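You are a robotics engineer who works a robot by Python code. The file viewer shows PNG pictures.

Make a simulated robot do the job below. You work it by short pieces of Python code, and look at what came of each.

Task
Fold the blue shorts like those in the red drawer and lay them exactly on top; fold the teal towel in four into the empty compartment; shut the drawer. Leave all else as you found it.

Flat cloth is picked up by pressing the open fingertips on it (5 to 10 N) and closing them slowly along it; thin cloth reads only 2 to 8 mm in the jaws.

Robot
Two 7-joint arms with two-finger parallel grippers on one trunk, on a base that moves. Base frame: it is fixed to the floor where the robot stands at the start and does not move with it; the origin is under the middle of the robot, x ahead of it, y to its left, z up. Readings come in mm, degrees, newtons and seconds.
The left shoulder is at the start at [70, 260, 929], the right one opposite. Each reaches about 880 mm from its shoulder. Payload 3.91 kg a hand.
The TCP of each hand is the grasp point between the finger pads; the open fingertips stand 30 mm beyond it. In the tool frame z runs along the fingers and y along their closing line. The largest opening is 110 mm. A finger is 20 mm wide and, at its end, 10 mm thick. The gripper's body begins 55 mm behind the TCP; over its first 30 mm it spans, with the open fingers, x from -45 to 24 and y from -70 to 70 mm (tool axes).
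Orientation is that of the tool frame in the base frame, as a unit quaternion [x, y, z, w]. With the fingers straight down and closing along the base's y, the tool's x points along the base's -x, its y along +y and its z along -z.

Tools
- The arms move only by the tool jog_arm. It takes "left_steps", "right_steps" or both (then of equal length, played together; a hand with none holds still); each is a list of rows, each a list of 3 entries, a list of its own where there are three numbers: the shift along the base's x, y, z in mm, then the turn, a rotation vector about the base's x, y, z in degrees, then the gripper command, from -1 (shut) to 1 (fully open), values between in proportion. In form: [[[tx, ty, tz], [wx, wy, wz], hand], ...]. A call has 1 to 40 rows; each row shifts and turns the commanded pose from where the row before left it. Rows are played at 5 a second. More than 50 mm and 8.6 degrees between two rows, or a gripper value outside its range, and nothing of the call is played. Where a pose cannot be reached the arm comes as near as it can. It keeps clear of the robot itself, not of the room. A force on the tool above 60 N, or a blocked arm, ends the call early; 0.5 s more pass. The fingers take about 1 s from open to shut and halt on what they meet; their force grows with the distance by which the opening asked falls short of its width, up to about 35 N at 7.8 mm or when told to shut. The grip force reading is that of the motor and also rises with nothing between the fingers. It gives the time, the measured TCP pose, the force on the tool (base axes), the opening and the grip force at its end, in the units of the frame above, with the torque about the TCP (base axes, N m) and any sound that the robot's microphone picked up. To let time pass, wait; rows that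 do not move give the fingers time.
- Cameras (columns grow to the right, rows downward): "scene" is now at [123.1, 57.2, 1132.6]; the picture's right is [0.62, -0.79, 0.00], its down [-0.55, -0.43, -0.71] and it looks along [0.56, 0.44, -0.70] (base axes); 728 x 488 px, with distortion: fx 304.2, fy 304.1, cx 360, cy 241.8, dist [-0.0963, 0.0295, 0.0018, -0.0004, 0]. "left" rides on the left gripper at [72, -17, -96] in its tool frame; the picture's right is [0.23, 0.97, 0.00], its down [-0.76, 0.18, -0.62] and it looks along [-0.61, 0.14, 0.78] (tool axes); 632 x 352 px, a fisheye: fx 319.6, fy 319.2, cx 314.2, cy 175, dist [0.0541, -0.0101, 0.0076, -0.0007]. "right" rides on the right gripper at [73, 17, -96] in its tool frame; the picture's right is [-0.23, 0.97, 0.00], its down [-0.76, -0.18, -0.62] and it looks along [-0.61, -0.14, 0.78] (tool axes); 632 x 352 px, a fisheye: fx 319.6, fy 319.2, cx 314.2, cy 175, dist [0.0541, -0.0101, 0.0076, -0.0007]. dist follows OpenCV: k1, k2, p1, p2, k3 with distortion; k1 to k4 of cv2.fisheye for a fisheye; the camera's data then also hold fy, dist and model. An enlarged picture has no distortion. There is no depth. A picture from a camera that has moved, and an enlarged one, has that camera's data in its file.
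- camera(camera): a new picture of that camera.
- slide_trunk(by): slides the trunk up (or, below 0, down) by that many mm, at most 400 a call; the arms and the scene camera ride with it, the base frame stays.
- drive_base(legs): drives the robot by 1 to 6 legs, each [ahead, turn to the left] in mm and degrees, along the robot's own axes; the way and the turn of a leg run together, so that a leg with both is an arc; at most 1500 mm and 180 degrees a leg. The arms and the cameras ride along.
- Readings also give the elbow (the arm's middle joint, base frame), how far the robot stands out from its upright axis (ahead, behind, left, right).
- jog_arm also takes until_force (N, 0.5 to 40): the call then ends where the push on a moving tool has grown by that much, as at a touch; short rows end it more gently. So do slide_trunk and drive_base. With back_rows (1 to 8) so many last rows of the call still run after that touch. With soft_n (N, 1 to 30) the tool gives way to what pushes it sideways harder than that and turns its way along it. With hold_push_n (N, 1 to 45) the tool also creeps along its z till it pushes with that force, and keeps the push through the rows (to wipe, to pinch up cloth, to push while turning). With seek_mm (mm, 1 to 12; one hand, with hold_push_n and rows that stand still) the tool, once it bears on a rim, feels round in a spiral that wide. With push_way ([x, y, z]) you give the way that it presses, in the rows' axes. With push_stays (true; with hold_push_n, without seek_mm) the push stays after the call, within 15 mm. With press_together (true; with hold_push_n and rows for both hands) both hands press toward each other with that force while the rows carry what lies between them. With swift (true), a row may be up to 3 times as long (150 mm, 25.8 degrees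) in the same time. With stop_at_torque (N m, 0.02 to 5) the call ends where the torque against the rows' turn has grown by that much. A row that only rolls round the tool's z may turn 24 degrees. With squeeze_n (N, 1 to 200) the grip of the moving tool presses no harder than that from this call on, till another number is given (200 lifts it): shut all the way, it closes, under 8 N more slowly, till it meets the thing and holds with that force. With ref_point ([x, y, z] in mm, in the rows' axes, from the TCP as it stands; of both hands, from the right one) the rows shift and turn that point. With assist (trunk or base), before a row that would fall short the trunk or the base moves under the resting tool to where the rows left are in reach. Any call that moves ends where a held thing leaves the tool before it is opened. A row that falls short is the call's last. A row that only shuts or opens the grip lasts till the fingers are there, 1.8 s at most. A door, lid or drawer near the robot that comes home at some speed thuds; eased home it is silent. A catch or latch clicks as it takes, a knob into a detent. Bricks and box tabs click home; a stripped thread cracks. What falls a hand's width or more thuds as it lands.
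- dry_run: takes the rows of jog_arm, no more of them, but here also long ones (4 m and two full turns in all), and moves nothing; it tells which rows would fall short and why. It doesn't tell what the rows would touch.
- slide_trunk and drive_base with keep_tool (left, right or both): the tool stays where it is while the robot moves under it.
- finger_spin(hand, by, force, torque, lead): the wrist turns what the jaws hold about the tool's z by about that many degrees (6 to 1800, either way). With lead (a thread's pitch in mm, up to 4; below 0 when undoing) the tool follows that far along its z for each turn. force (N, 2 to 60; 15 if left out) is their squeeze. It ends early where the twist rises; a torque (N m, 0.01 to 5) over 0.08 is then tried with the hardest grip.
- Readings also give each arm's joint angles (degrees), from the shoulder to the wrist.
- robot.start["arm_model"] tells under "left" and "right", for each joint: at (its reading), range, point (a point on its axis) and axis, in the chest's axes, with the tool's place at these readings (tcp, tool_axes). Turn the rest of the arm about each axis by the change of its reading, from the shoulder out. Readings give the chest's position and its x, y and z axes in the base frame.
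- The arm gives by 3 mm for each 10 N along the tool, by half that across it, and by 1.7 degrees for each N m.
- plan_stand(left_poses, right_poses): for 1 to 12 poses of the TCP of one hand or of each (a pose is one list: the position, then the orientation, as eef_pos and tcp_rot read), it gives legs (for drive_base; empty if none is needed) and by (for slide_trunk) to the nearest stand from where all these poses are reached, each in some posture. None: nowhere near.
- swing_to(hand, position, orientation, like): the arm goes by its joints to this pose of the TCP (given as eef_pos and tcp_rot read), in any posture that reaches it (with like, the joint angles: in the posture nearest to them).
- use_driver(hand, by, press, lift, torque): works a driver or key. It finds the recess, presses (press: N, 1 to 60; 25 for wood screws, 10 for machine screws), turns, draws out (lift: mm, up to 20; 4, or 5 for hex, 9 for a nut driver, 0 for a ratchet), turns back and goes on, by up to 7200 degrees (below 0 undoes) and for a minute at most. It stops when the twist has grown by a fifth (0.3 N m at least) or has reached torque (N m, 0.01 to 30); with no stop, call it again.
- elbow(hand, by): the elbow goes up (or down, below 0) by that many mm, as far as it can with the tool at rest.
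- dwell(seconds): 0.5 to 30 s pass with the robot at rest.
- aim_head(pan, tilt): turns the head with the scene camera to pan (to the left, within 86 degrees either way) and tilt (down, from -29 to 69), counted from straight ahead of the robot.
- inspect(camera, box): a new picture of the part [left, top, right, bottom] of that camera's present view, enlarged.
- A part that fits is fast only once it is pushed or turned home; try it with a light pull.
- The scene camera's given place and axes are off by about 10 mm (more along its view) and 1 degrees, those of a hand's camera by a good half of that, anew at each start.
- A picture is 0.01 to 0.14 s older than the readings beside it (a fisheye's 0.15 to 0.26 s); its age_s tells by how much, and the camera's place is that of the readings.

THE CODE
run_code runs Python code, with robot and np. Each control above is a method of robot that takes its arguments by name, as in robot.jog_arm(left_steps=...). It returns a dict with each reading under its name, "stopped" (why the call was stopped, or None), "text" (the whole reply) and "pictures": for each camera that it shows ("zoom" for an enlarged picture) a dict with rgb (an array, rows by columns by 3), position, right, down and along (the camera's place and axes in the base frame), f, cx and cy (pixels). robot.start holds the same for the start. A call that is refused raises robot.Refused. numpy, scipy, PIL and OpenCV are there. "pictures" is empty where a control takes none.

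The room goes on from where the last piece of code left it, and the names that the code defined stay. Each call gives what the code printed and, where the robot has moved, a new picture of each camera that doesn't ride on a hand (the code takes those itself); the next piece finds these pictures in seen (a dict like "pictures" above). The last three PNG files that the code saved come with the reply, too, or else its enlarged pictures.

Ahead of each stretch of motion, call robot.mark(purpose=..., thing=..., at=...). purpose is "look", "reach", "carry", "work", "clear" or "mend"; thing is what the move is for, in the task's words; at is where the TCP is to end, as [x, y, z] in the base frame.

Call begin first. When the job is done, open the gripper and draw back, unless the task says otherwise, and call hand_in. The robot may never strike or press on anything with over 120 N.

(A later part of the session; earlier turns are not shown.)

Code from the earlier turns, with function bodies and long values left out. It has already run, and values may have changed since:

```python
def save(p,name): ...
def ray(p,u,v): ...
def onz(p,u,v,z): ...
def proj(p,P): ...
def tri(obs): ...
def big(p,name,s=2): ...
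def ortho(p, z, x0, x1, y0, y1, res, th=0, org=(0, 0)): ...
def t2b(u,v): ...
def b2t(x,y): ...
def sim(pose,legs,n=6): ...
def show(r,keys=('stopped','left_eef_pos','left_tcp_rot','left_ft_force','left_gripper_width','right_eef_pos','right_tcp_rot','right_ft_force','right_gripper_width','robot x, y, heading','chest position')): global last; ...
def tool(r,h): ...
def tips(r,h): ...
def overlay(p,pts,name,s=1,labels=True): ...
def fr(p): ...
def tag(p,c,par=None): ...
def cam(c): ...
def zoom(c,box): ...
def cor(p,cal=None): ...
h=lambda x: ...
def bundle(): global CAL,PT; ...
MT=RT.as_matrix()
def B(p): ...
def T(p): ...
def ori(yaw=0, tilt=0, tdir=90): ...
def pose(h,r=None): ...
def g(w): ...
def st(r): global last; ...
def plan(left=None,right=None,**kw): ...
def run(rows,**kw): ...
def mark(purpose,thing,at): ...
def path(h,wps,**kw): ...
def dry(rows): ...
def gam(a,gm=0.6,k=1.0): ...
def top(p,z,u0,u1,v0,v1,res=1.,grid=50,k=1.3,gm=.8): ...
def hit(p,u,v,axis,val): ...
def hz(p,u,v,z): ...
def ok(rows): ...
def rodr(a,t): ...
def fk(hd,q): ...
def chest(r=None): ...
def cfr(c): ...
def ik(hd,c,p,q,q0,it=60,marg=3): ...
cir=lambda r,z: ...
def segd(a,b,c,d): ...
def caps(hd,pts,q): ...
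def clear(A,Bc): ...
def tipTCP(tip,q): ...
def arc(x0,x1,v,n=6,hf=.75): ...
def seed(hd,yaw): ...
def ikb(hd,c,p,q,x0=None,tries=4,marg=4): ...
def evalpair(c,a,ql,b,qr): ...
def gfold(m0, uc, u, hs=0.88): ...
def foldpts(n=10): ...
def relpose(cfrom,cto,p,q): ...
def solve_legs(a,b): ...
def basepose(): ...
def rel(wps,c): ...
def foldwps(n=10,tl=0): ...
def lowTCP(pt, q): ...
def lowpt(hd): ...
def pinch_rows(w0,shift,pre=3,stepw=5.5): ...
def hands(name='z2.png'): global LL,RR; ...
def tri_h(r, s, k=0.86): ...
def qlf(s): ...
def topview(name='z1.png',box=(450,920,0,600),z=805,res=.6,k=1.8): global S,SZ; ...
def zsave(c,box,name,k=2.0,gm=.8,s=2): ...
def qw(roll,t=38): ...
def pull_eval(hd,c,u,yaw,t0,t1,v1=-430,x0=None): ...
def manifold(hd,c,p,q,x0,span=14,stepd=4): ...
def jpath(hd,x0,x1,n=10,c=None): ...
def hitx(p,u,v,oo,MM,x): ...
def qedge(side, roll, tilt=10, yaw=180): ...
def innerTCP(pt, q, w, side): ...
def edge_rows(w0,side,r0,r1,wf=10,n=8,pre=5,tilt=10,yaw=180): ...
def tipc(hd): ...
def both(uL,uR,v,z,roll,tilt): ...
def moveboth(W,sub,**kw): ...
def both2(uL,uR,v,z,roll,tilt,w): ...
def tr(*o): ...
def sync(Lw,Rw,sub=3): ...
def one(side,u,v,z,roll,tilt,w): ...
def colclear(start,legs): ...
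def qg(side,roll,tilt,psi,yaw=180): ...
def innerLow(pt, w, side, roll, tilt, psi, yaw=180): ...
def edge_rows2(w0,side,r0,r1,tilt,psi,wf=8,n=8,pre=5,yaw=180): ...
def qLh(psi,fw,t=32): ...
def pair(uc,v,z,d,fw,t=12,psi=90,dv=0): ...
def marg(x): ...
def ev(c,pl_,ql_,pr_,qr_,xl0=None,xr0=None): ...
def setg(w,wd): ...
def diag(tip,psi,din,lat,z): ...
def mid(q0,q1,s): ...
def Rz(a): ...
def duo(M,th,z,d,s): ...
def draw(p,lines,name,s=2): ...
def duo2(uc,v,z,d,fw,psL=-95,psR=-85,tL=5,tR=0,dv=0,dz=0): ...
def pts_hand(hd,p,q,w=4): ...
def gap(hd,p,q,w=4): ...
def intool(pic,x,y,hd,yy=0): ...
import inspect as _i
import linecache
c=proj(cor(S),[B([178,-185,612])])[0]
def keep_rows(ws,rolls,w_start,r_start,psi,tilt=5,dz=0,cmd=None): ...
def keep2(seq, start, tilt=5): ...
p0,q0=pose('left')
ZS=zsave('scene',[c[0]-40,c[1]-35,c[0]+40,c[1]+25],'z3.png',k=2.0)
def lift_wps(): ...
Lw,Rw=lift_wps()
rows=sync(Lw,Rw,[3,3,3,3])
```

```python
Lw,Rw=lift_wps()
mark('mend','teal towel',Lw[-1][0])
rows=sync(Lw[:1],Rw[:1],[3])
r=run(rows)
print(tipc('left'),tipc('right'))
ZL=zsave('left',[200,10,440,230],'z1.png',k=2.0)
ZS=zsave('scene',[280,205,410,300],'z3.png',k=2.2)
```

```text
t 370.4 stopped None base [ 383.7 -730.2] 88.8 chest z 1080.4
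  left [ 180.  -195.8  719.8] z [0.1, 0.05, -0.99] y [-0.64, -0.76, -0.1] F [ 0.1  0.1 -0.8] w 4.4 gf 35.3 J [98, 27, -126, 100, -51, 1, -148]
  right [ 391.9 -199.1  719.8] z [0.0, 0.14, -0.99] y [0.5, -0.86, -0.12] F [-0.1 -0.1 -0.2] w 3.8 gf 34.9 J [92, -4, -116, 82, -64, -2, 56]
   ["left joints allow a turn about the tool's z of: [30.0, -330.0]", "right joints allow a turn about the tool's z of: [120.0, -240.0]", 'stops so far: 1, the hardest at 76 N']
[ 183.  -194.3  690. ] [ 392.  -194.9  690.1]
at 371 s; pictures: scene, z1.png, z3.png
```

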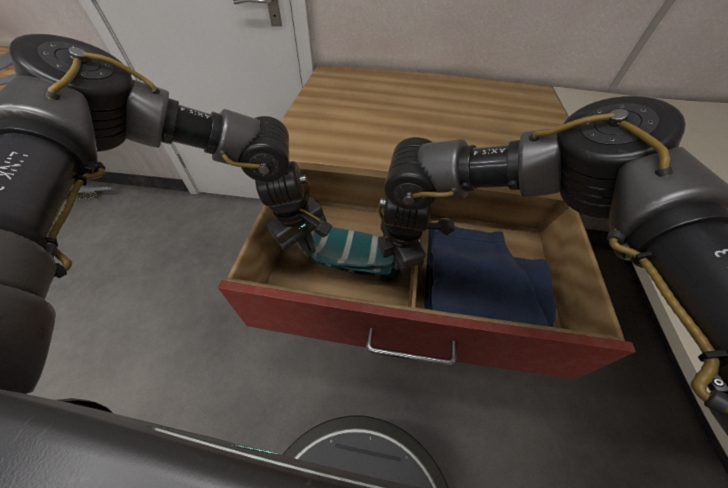

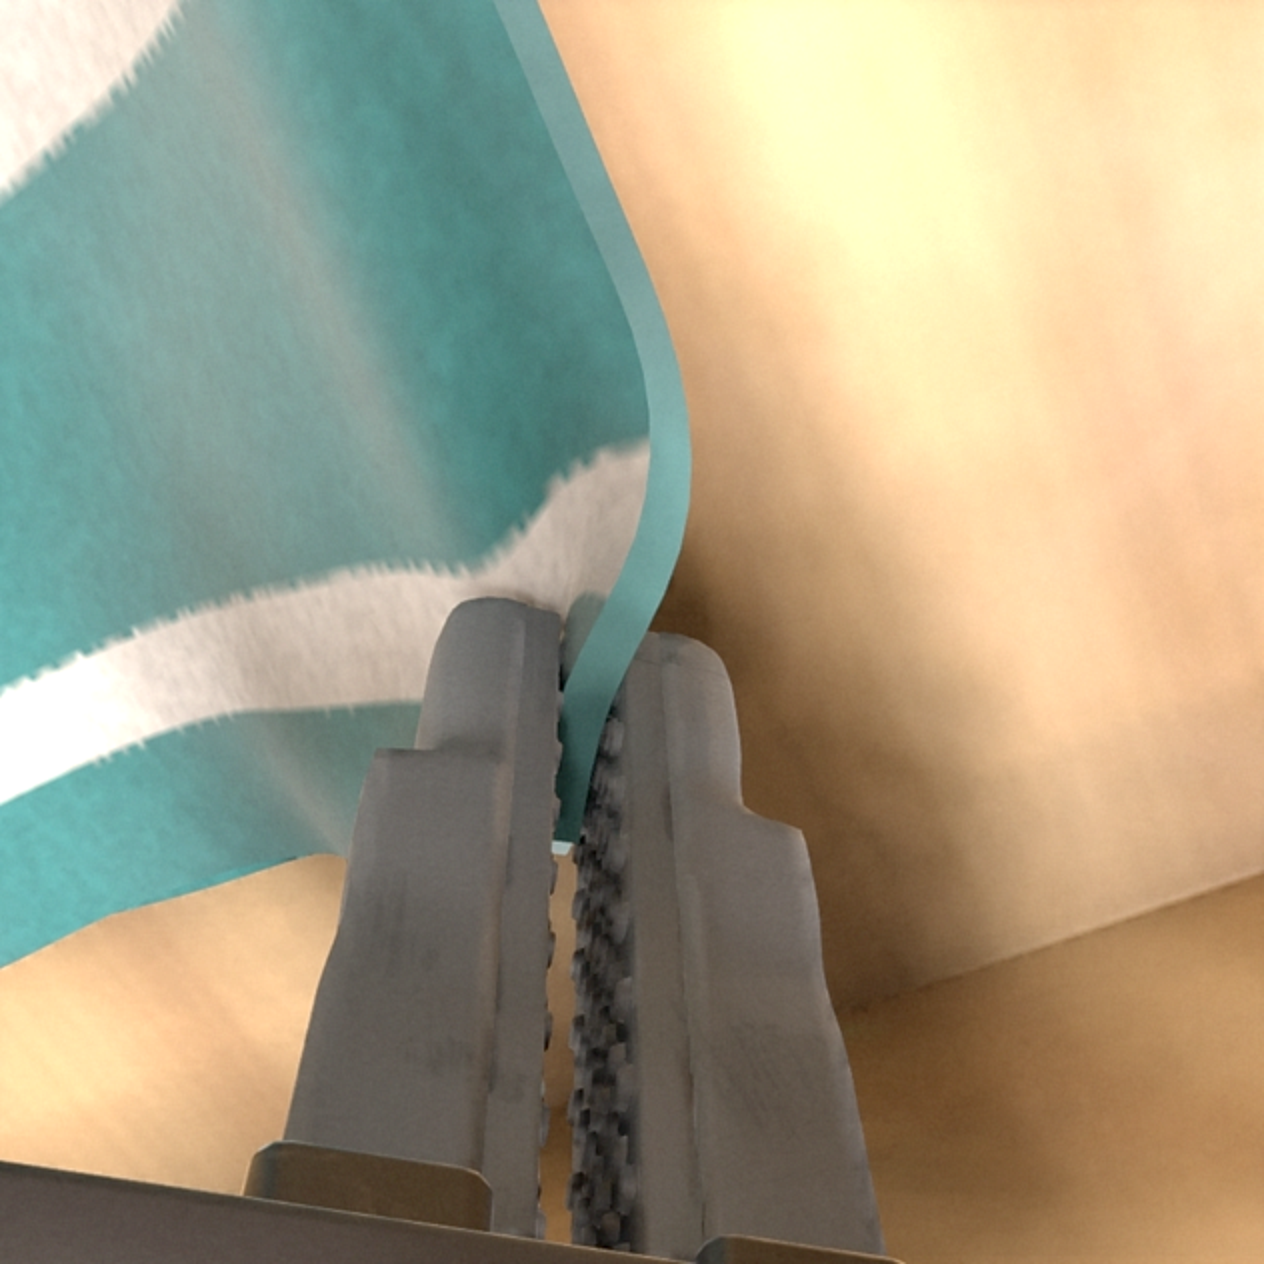

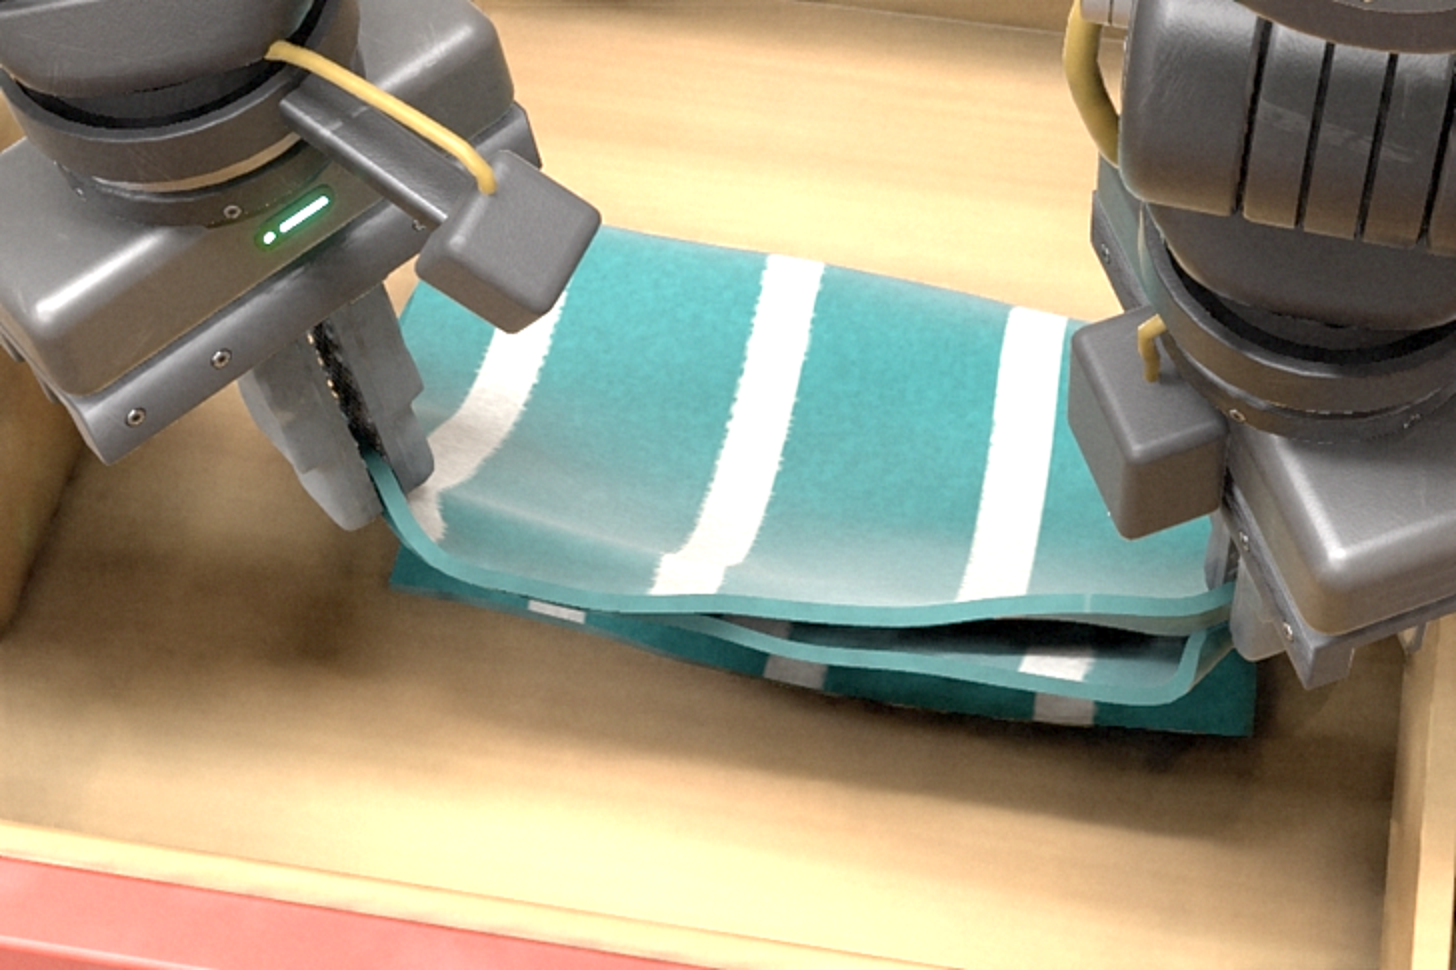

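```python
rows=sync(Lw[1:],Rw[1:],[3,3,4])
if ok(rows):
    r=run(rows)
    print(tipc('left'),tipc('right'))
    hands();Z1=zsave('scene',[220,140,440,330],'z1.png',k=1.8)
```

```text
10 rows: every row is in reach
t 373.2 stopped None base [ 383.6 -730.1] 88.8 chest z 1080.8
  left [ 159.8 -286.2  957.2] z [0.13, 0.13, -0.98] y [-0.26, -0.95, -0.17] F [ 0.8 -0.1 -1.2] w 4.4 gf 35.1 J [129, 41, -114, 131, -65, 16, -104]
  right [ 379.  -287.2  957.5] z [0.0, 0.17, -0.99] y [0.43, -0.89, -0.15] F [-0.9  0.1 -0.6] w 3.8 gf 35.6 J [123, -2, -102, 108, -70, 18, 84]
   ["left joints allow a turn about the tool's z of: [60.0, -270.0]", "right joints allow a turn about the tool's z of: [90.0, -260.0]", 'stops so far: 1, the hardest at 76 N']
[ 163.8 -282.2  927.7] [ 379.  -282.1  927.9]
at 374 s; pictures: scene, z2.png, z1.png
```

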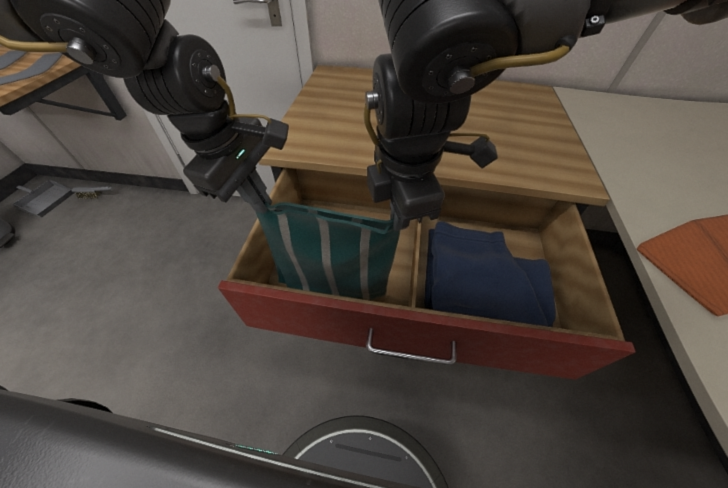

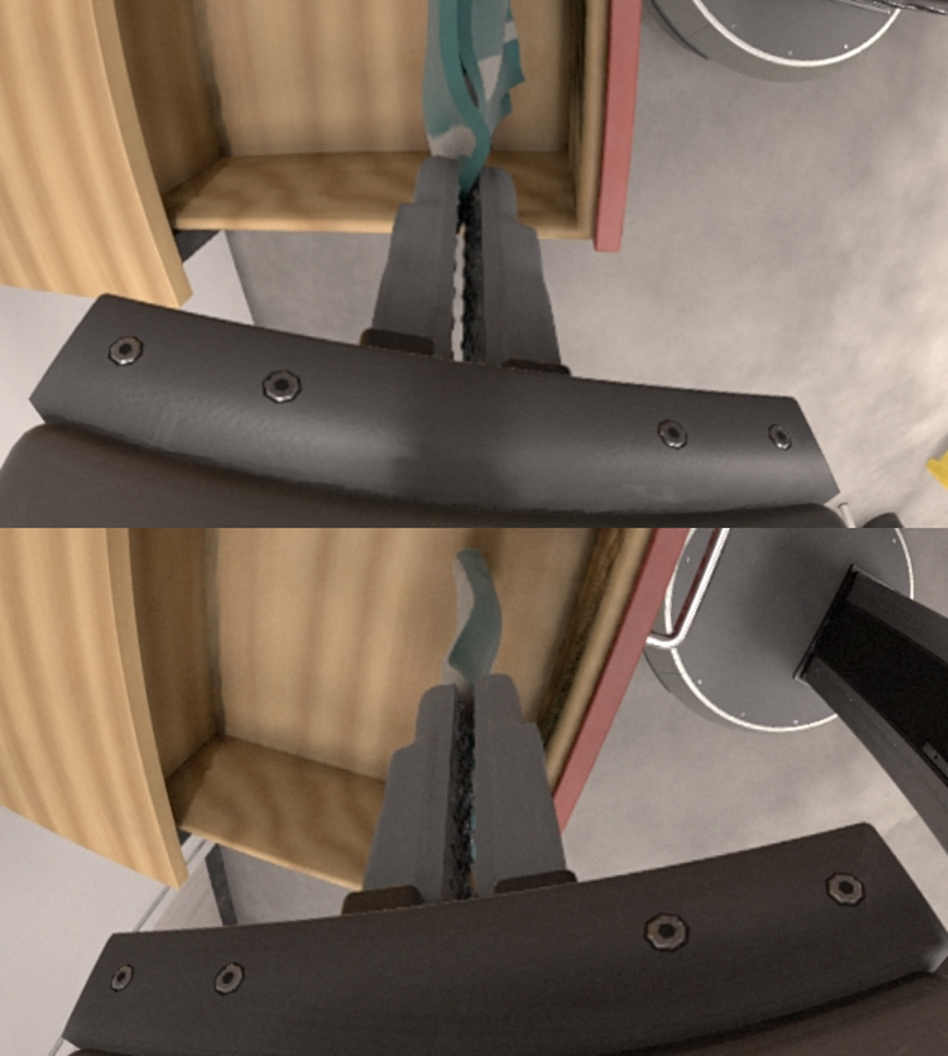

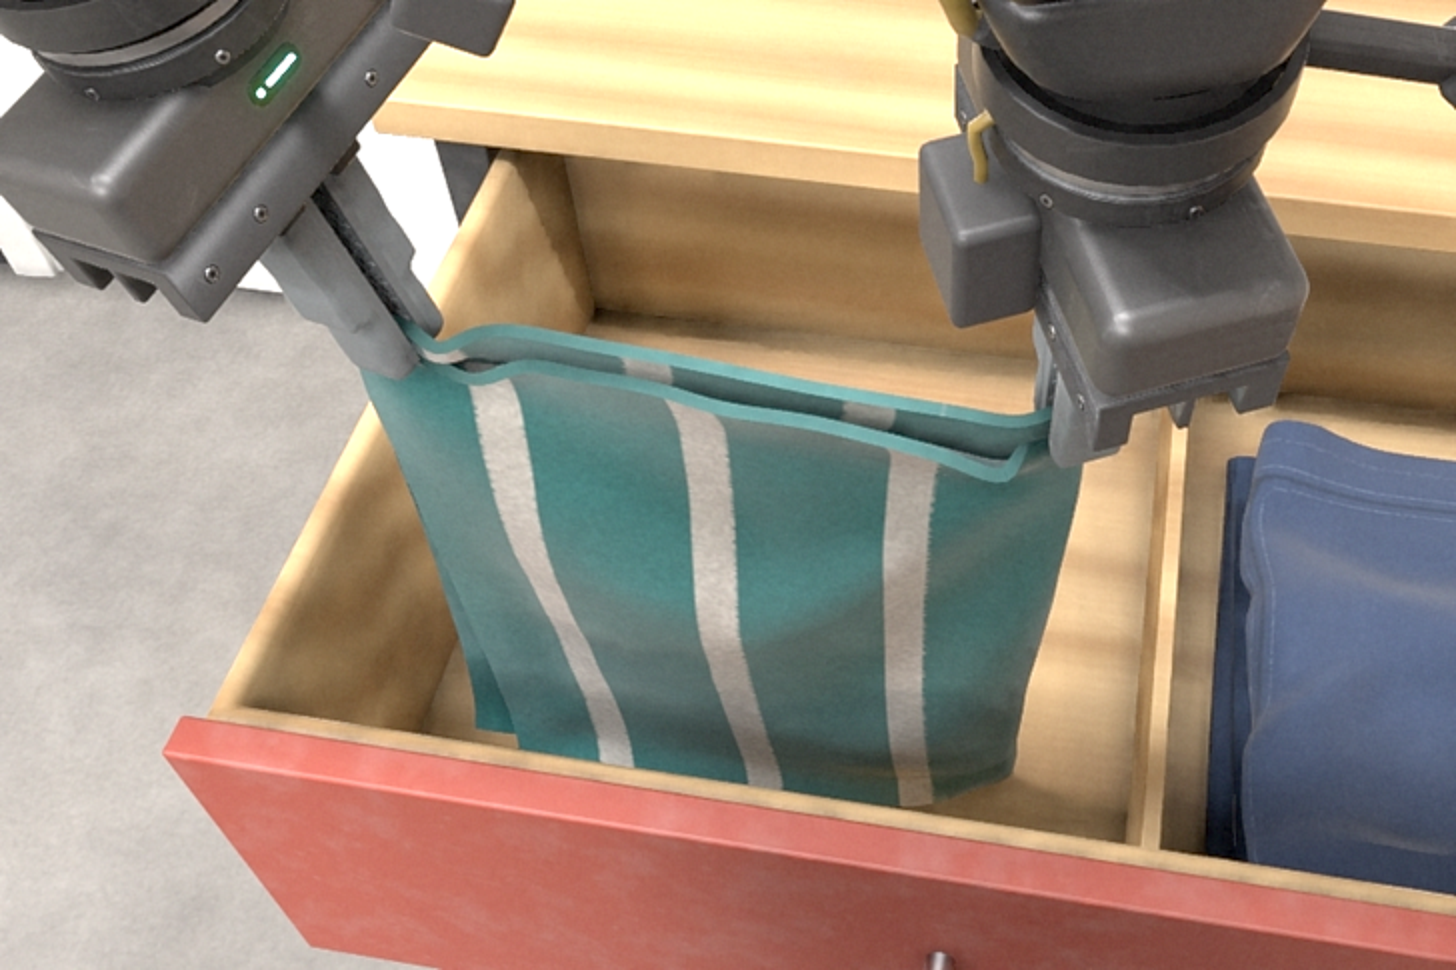

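```python
ZL=zsave('left',[270,0,390,130],'z2.png',k=2.2)
ZS=zsave('scene',[240,185,320,250],'z1.png',k=2.4)
ZS2=zsave('scene',[345,200,415,260],'z3.png',k=2.4)
```

```text
at 376 s; pictures: z2.png, z1.png, z3.png
```

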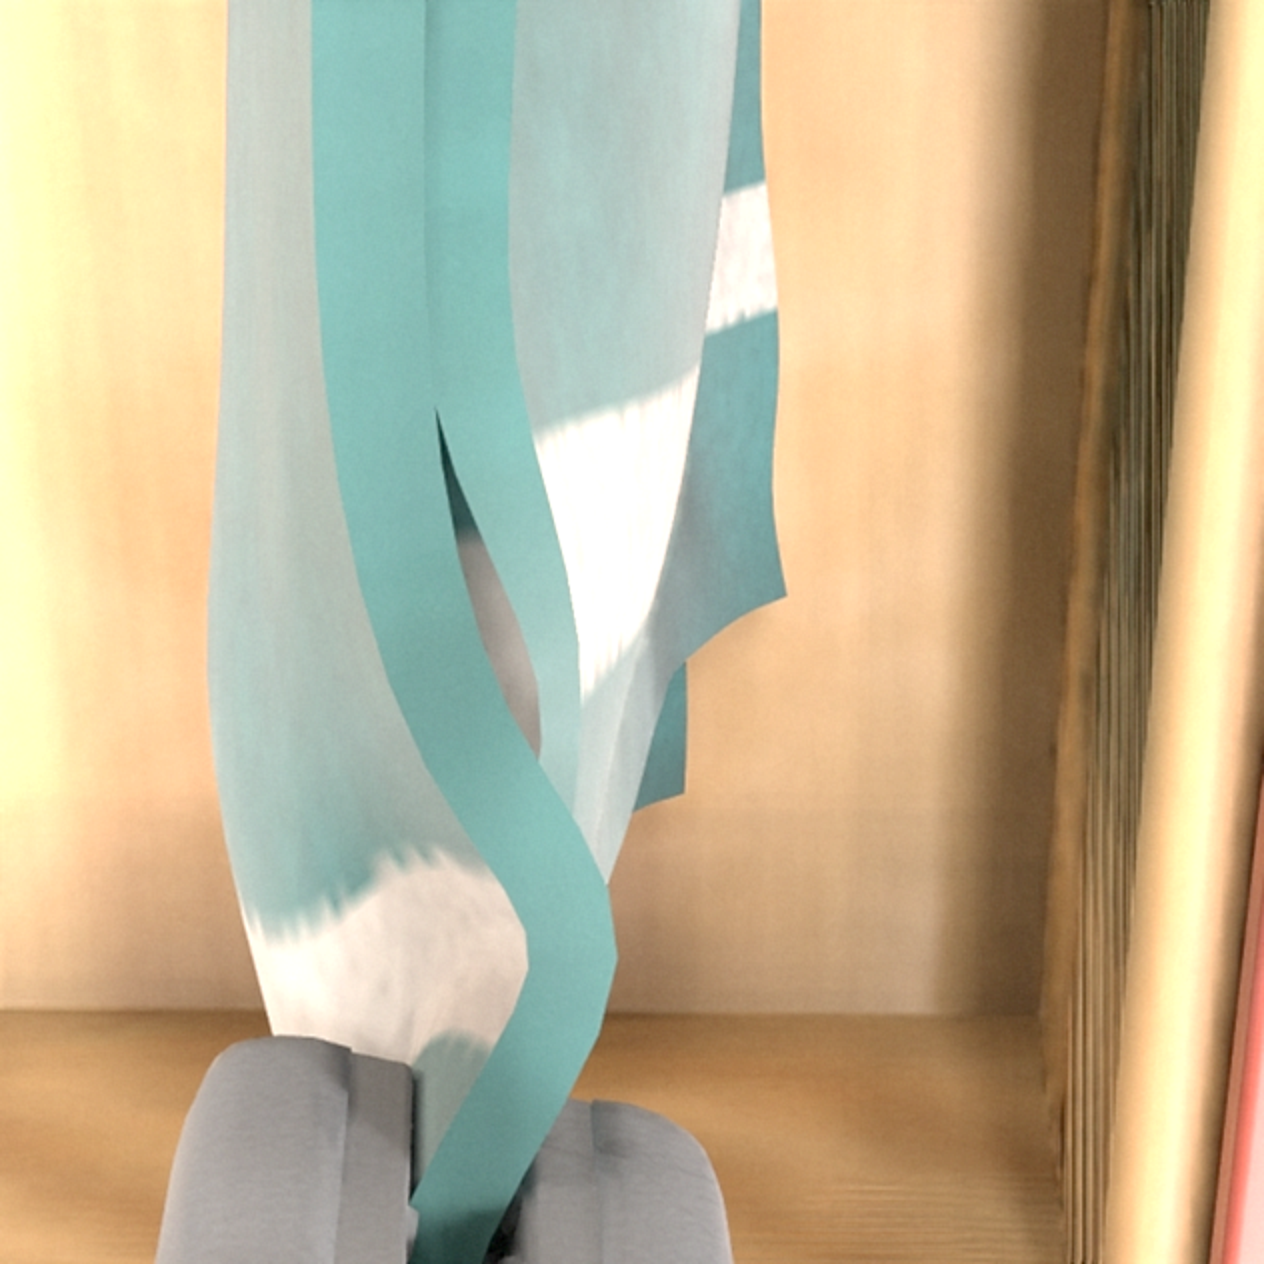

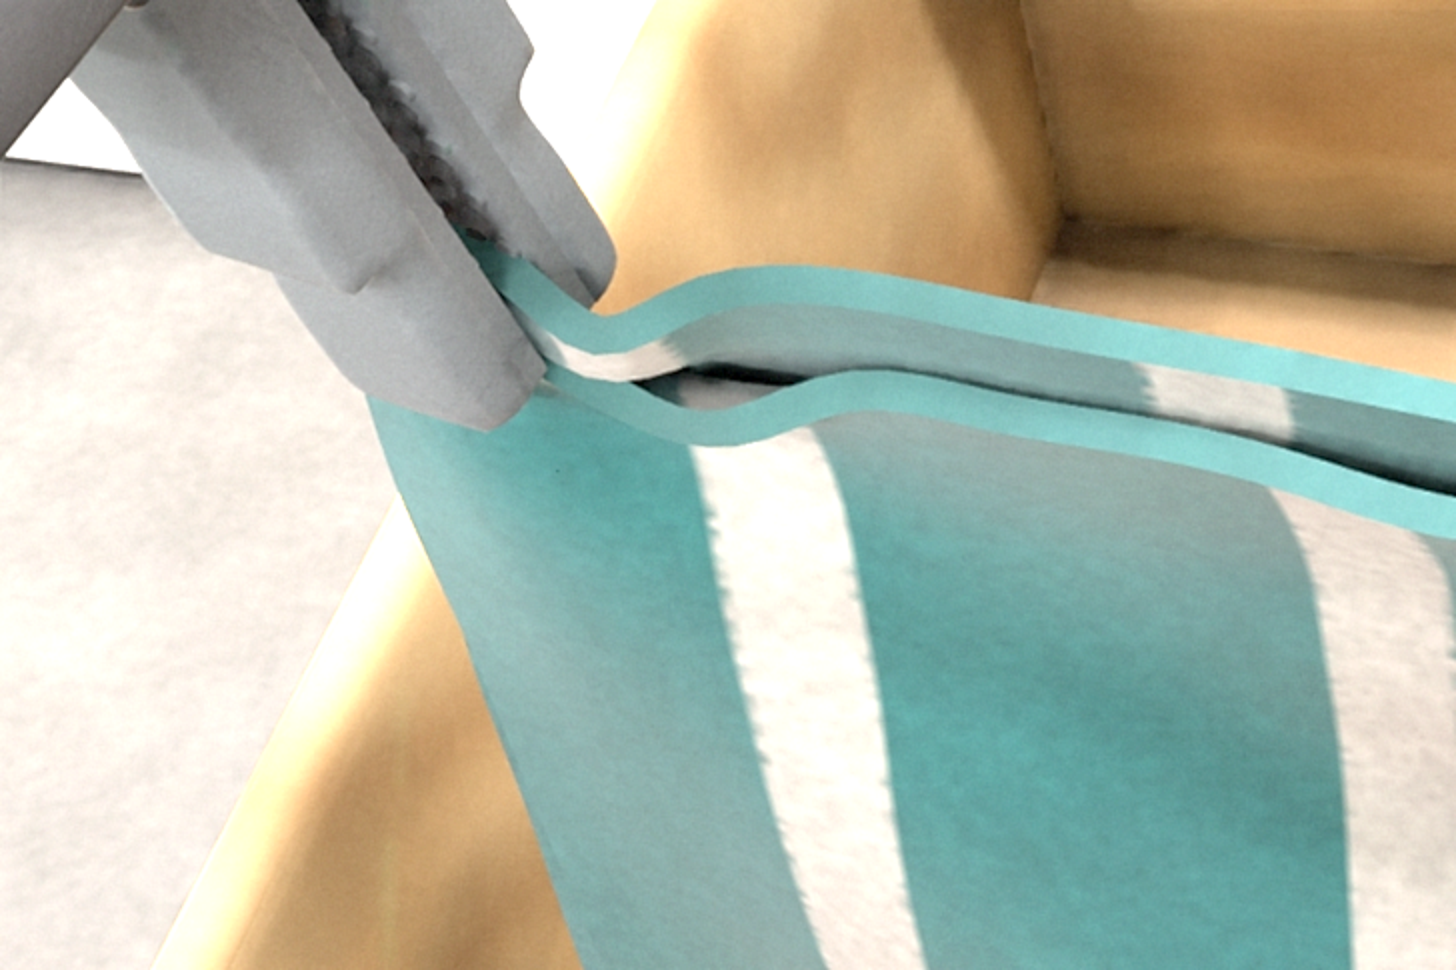

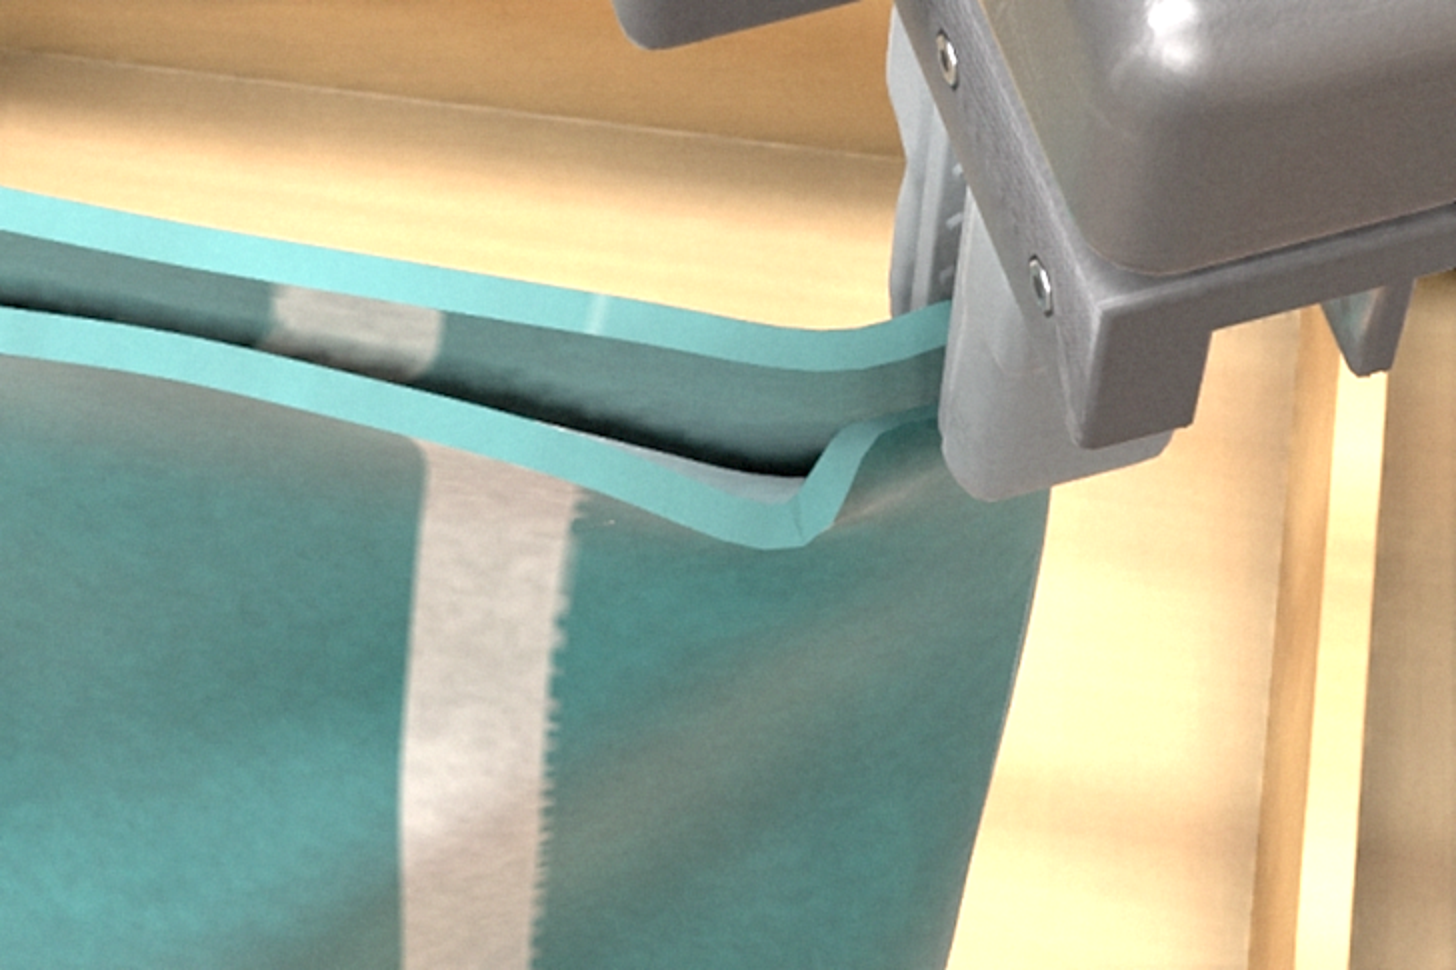

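```python
Z1=zsave('scene',[255,230,405,310],'z1.png',k=2.6,gm=.7)
ZR=zsave('right',[270,0,390,120],'z3.png',k=2.2)
o,d=ray(cor(ZL),h(787),h(597));o=T(o);d=d@MT
for z in(620,630,640,650,660): print('D',o+d*(z-o[2])/d[2])
o,d=ray(cor(ZL),h(685),h(793));o=T(o);d=d@MT
for z in(620,630,640,650,660): print('C',o+d*(z-o[2])/d[2])
```

```text
D [ 144.6 -288.5  620. ]
D [ 146.3 -288.9  630. ]
D [ 147.9 -289.3  640. ]
D [ 149.6 -289.6  650. ]
D [ 151.2 -290.   660. ]
C [ 115.4 -273.   620. ]
C [ 117.7 -273.7  630. ]
C [ 120.  -274.4  640. ]
C [ 122.4 -275.2  650. ]
C [ 124.7 -275.9  660. ]
at 376 s; pictures: z1.png, z3.png
```

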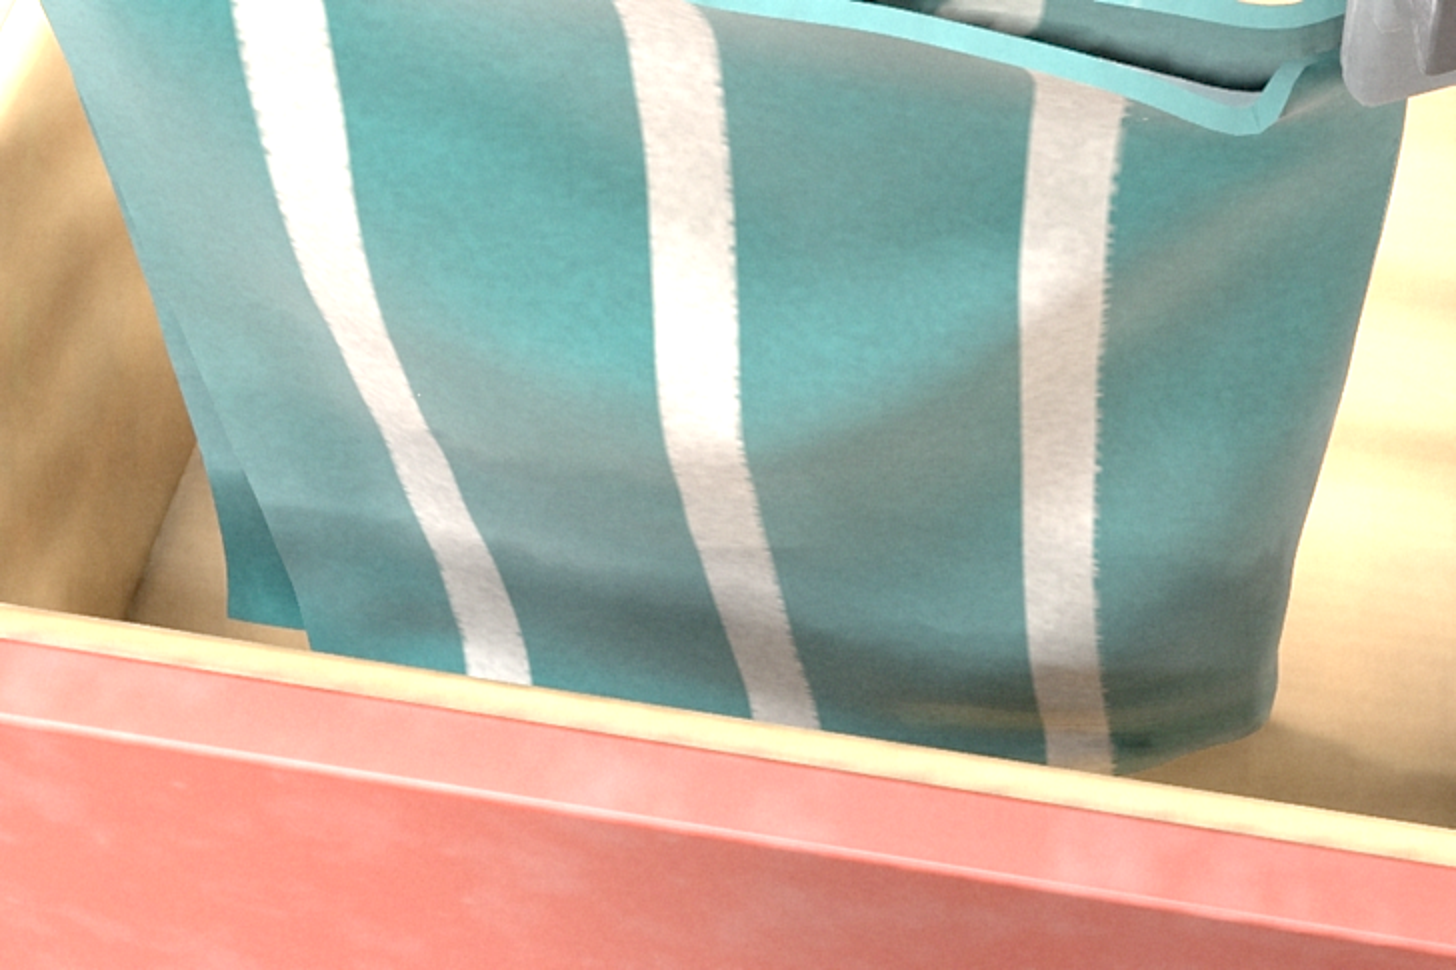

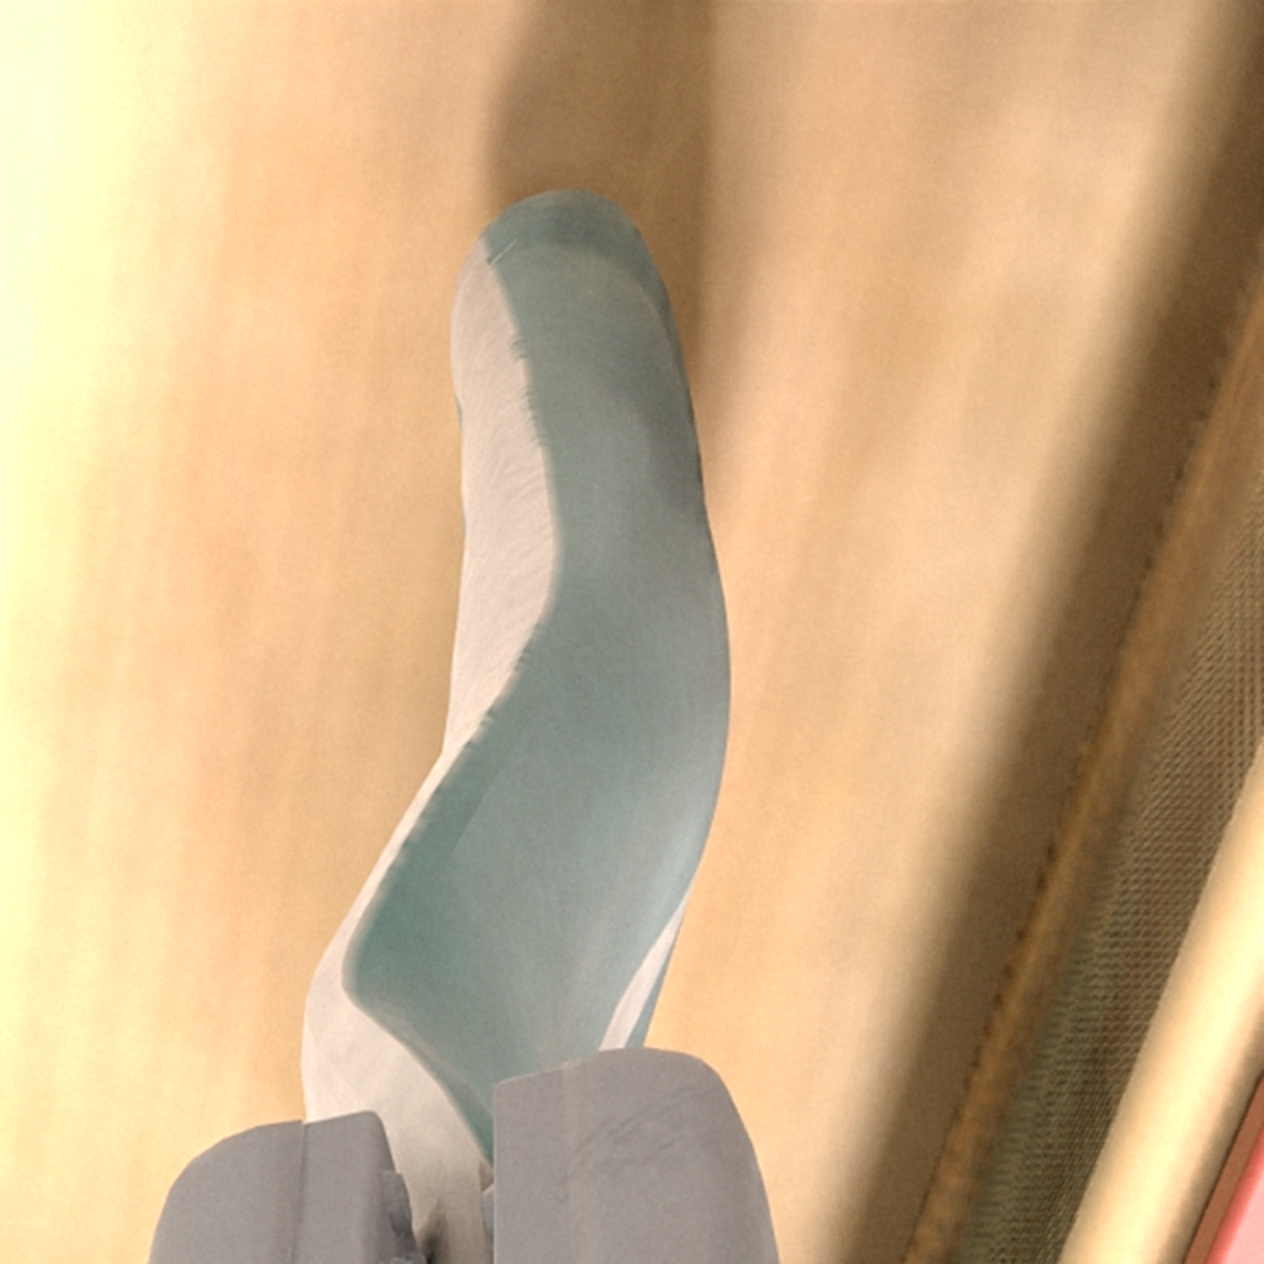

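```python
Cw,e=tr((ZL,685,793),(Z1,230,615));print('C',Cw,e)
print('fold bottom',tr((ZR,570,192),(Z1,1270,725)))
def hv(p,x,y,v):
    o,d=ray(cor(p),h(x),h(y));o=T(o);d=d@MT;return o+d*(v-o[1])/d[1]
for v in(-280,-290): print('Bm left edge at wall',hv(Z1,312,652,v),'Bm bottom edge right',hv(Z1,1110,777,v))
# D: stripe widths give its range
def rng(p,a,b):
    o,d1=ray(cor(p),h(a[0]),h(a[1]));o,d2=ray(cor(p),h(b[0]),h(b[1]));return np.degrees(np.arccos(d1@d2/np.linalg.norm(d1)/np.linalg.norm(d2)))
print(rng(ZL,(787,597),(777,310)),rng(ZL,(777,310),(765,180)),T(cor(ZL)['position']))
for nm,(x,y),v in(('T held edge L',(800,285),-275),('Bm held edge L',(880,392),-285),('T held edge mid',(1220,355),-275),('Bm held mid',(1350,475),-288)): print(nm,hv(ZS,x,y,v))
print(tr((ZL,445,535),(ZS,690,400)),tr((ZL,580,700),(ZS,690,445)),tr((ZL,535,440),(ZS,810,428)),tr((ZL,495,875),(ZS,672,340)))
```

```text
C [ 125.4 -276.1  663. ] [0.1 0.1]
fold bottom (array([ 372.7, -242.3,  623. ]), array([0.3, 0.3]))
Bm left edge at wall [ 146.2 -280.   658.2] Bm bottom edge right [ 338.1 -280.   656.6]
Bm left edge at wall [ 153.5 -290.   678. ] Bm bottom edge right [ 339.3 -290.   676.5]
5.089502804947935 2.190040865884267 [ 217.  -305.1 1058.1]
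T held edge L [ 197.  -275.   931.6]
Bm held edge L [ 208.3 -285.   927.4]
T held edge mid [ 242.8 -275.   928.7]
Bm held mid [ 260.1 -288.   927. ]
(array([ 193.6, -287. ,  927.3]), array([5.3, 5.3])) (array([ 188.9, -290.3,  921.6]), array([1., 1.])) (array([ 201.6, -288.5,  924.5]), array([0.4, 0.4])) (array([ 185.6, -286.6,  933. ]), array([1.4, 1.4]))
at 376 s; pictures: none, as the robot has not moved
```

```python
W=[duo2(272,-286,912,219,8,psL=-100,psR=-70,tL=38)]
xl=np.array(last['left_joint angles']);xr=np.array(last['right_joint angles'])
for a,b in W: print(ev(chest(),a[0],a[1],b[0],b[1],xl,xr),gap('left',a[0],a[1]))
rows=sync([w[0] for w in W],[w[1] for w in W],[5])
if ok(rows):
    mark('work','teal towel',W[-1][0][0]);r=run(rows)
    print(tipc('left'),tipc('right'))
    hands();Z1=zsave('scene',[220,170,420,320],'z1.png',k=2.2)
    ZL=zsave('left',[250,20,420,190],'z3.png',k=2.2)
```

```text
(0, 0, 157, [118, 61, -113, 124, -47, 26, -119], [121, -1, -103, 109, -70, 17, 89]) ('red', 128)
5 rows: every row is in reach
t 378.0 stopped None base [ 383.6 -730.1] 88.8 chest z 1081.3
  left [ 143.8 -285.6  935.6] z [0.61, 0.01, -0.79] y [-0.17, -0.98, -0.14] F [ 2.2 -0.  -1.7] w 4.4 gf 35.1 J [118, 62, -113, 124, -48, 26, -119]
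  right [ 381.3 -290.8  940.9] z [-0.0, 0.14, -0.99] y [0.34, -0.93, -0.13] F [-1.3  0.1 -0.1] w 3.8 gf 35.0 J [120, -1, -102, 109, -70, 17, 89]
   ["left joints allow a turn about the tool's z of: [50.0, -290.0]", "right joints allow a turn about the tool's z of: [80.0, -270.0]", 'stops so far: 1, the hardest at 76 N']
[ 162.  -285.4  911.8] [ 381.3 -286.6  911.2]
at 379 s; pictures: scene, z2.png, z1.png, z3.png
```

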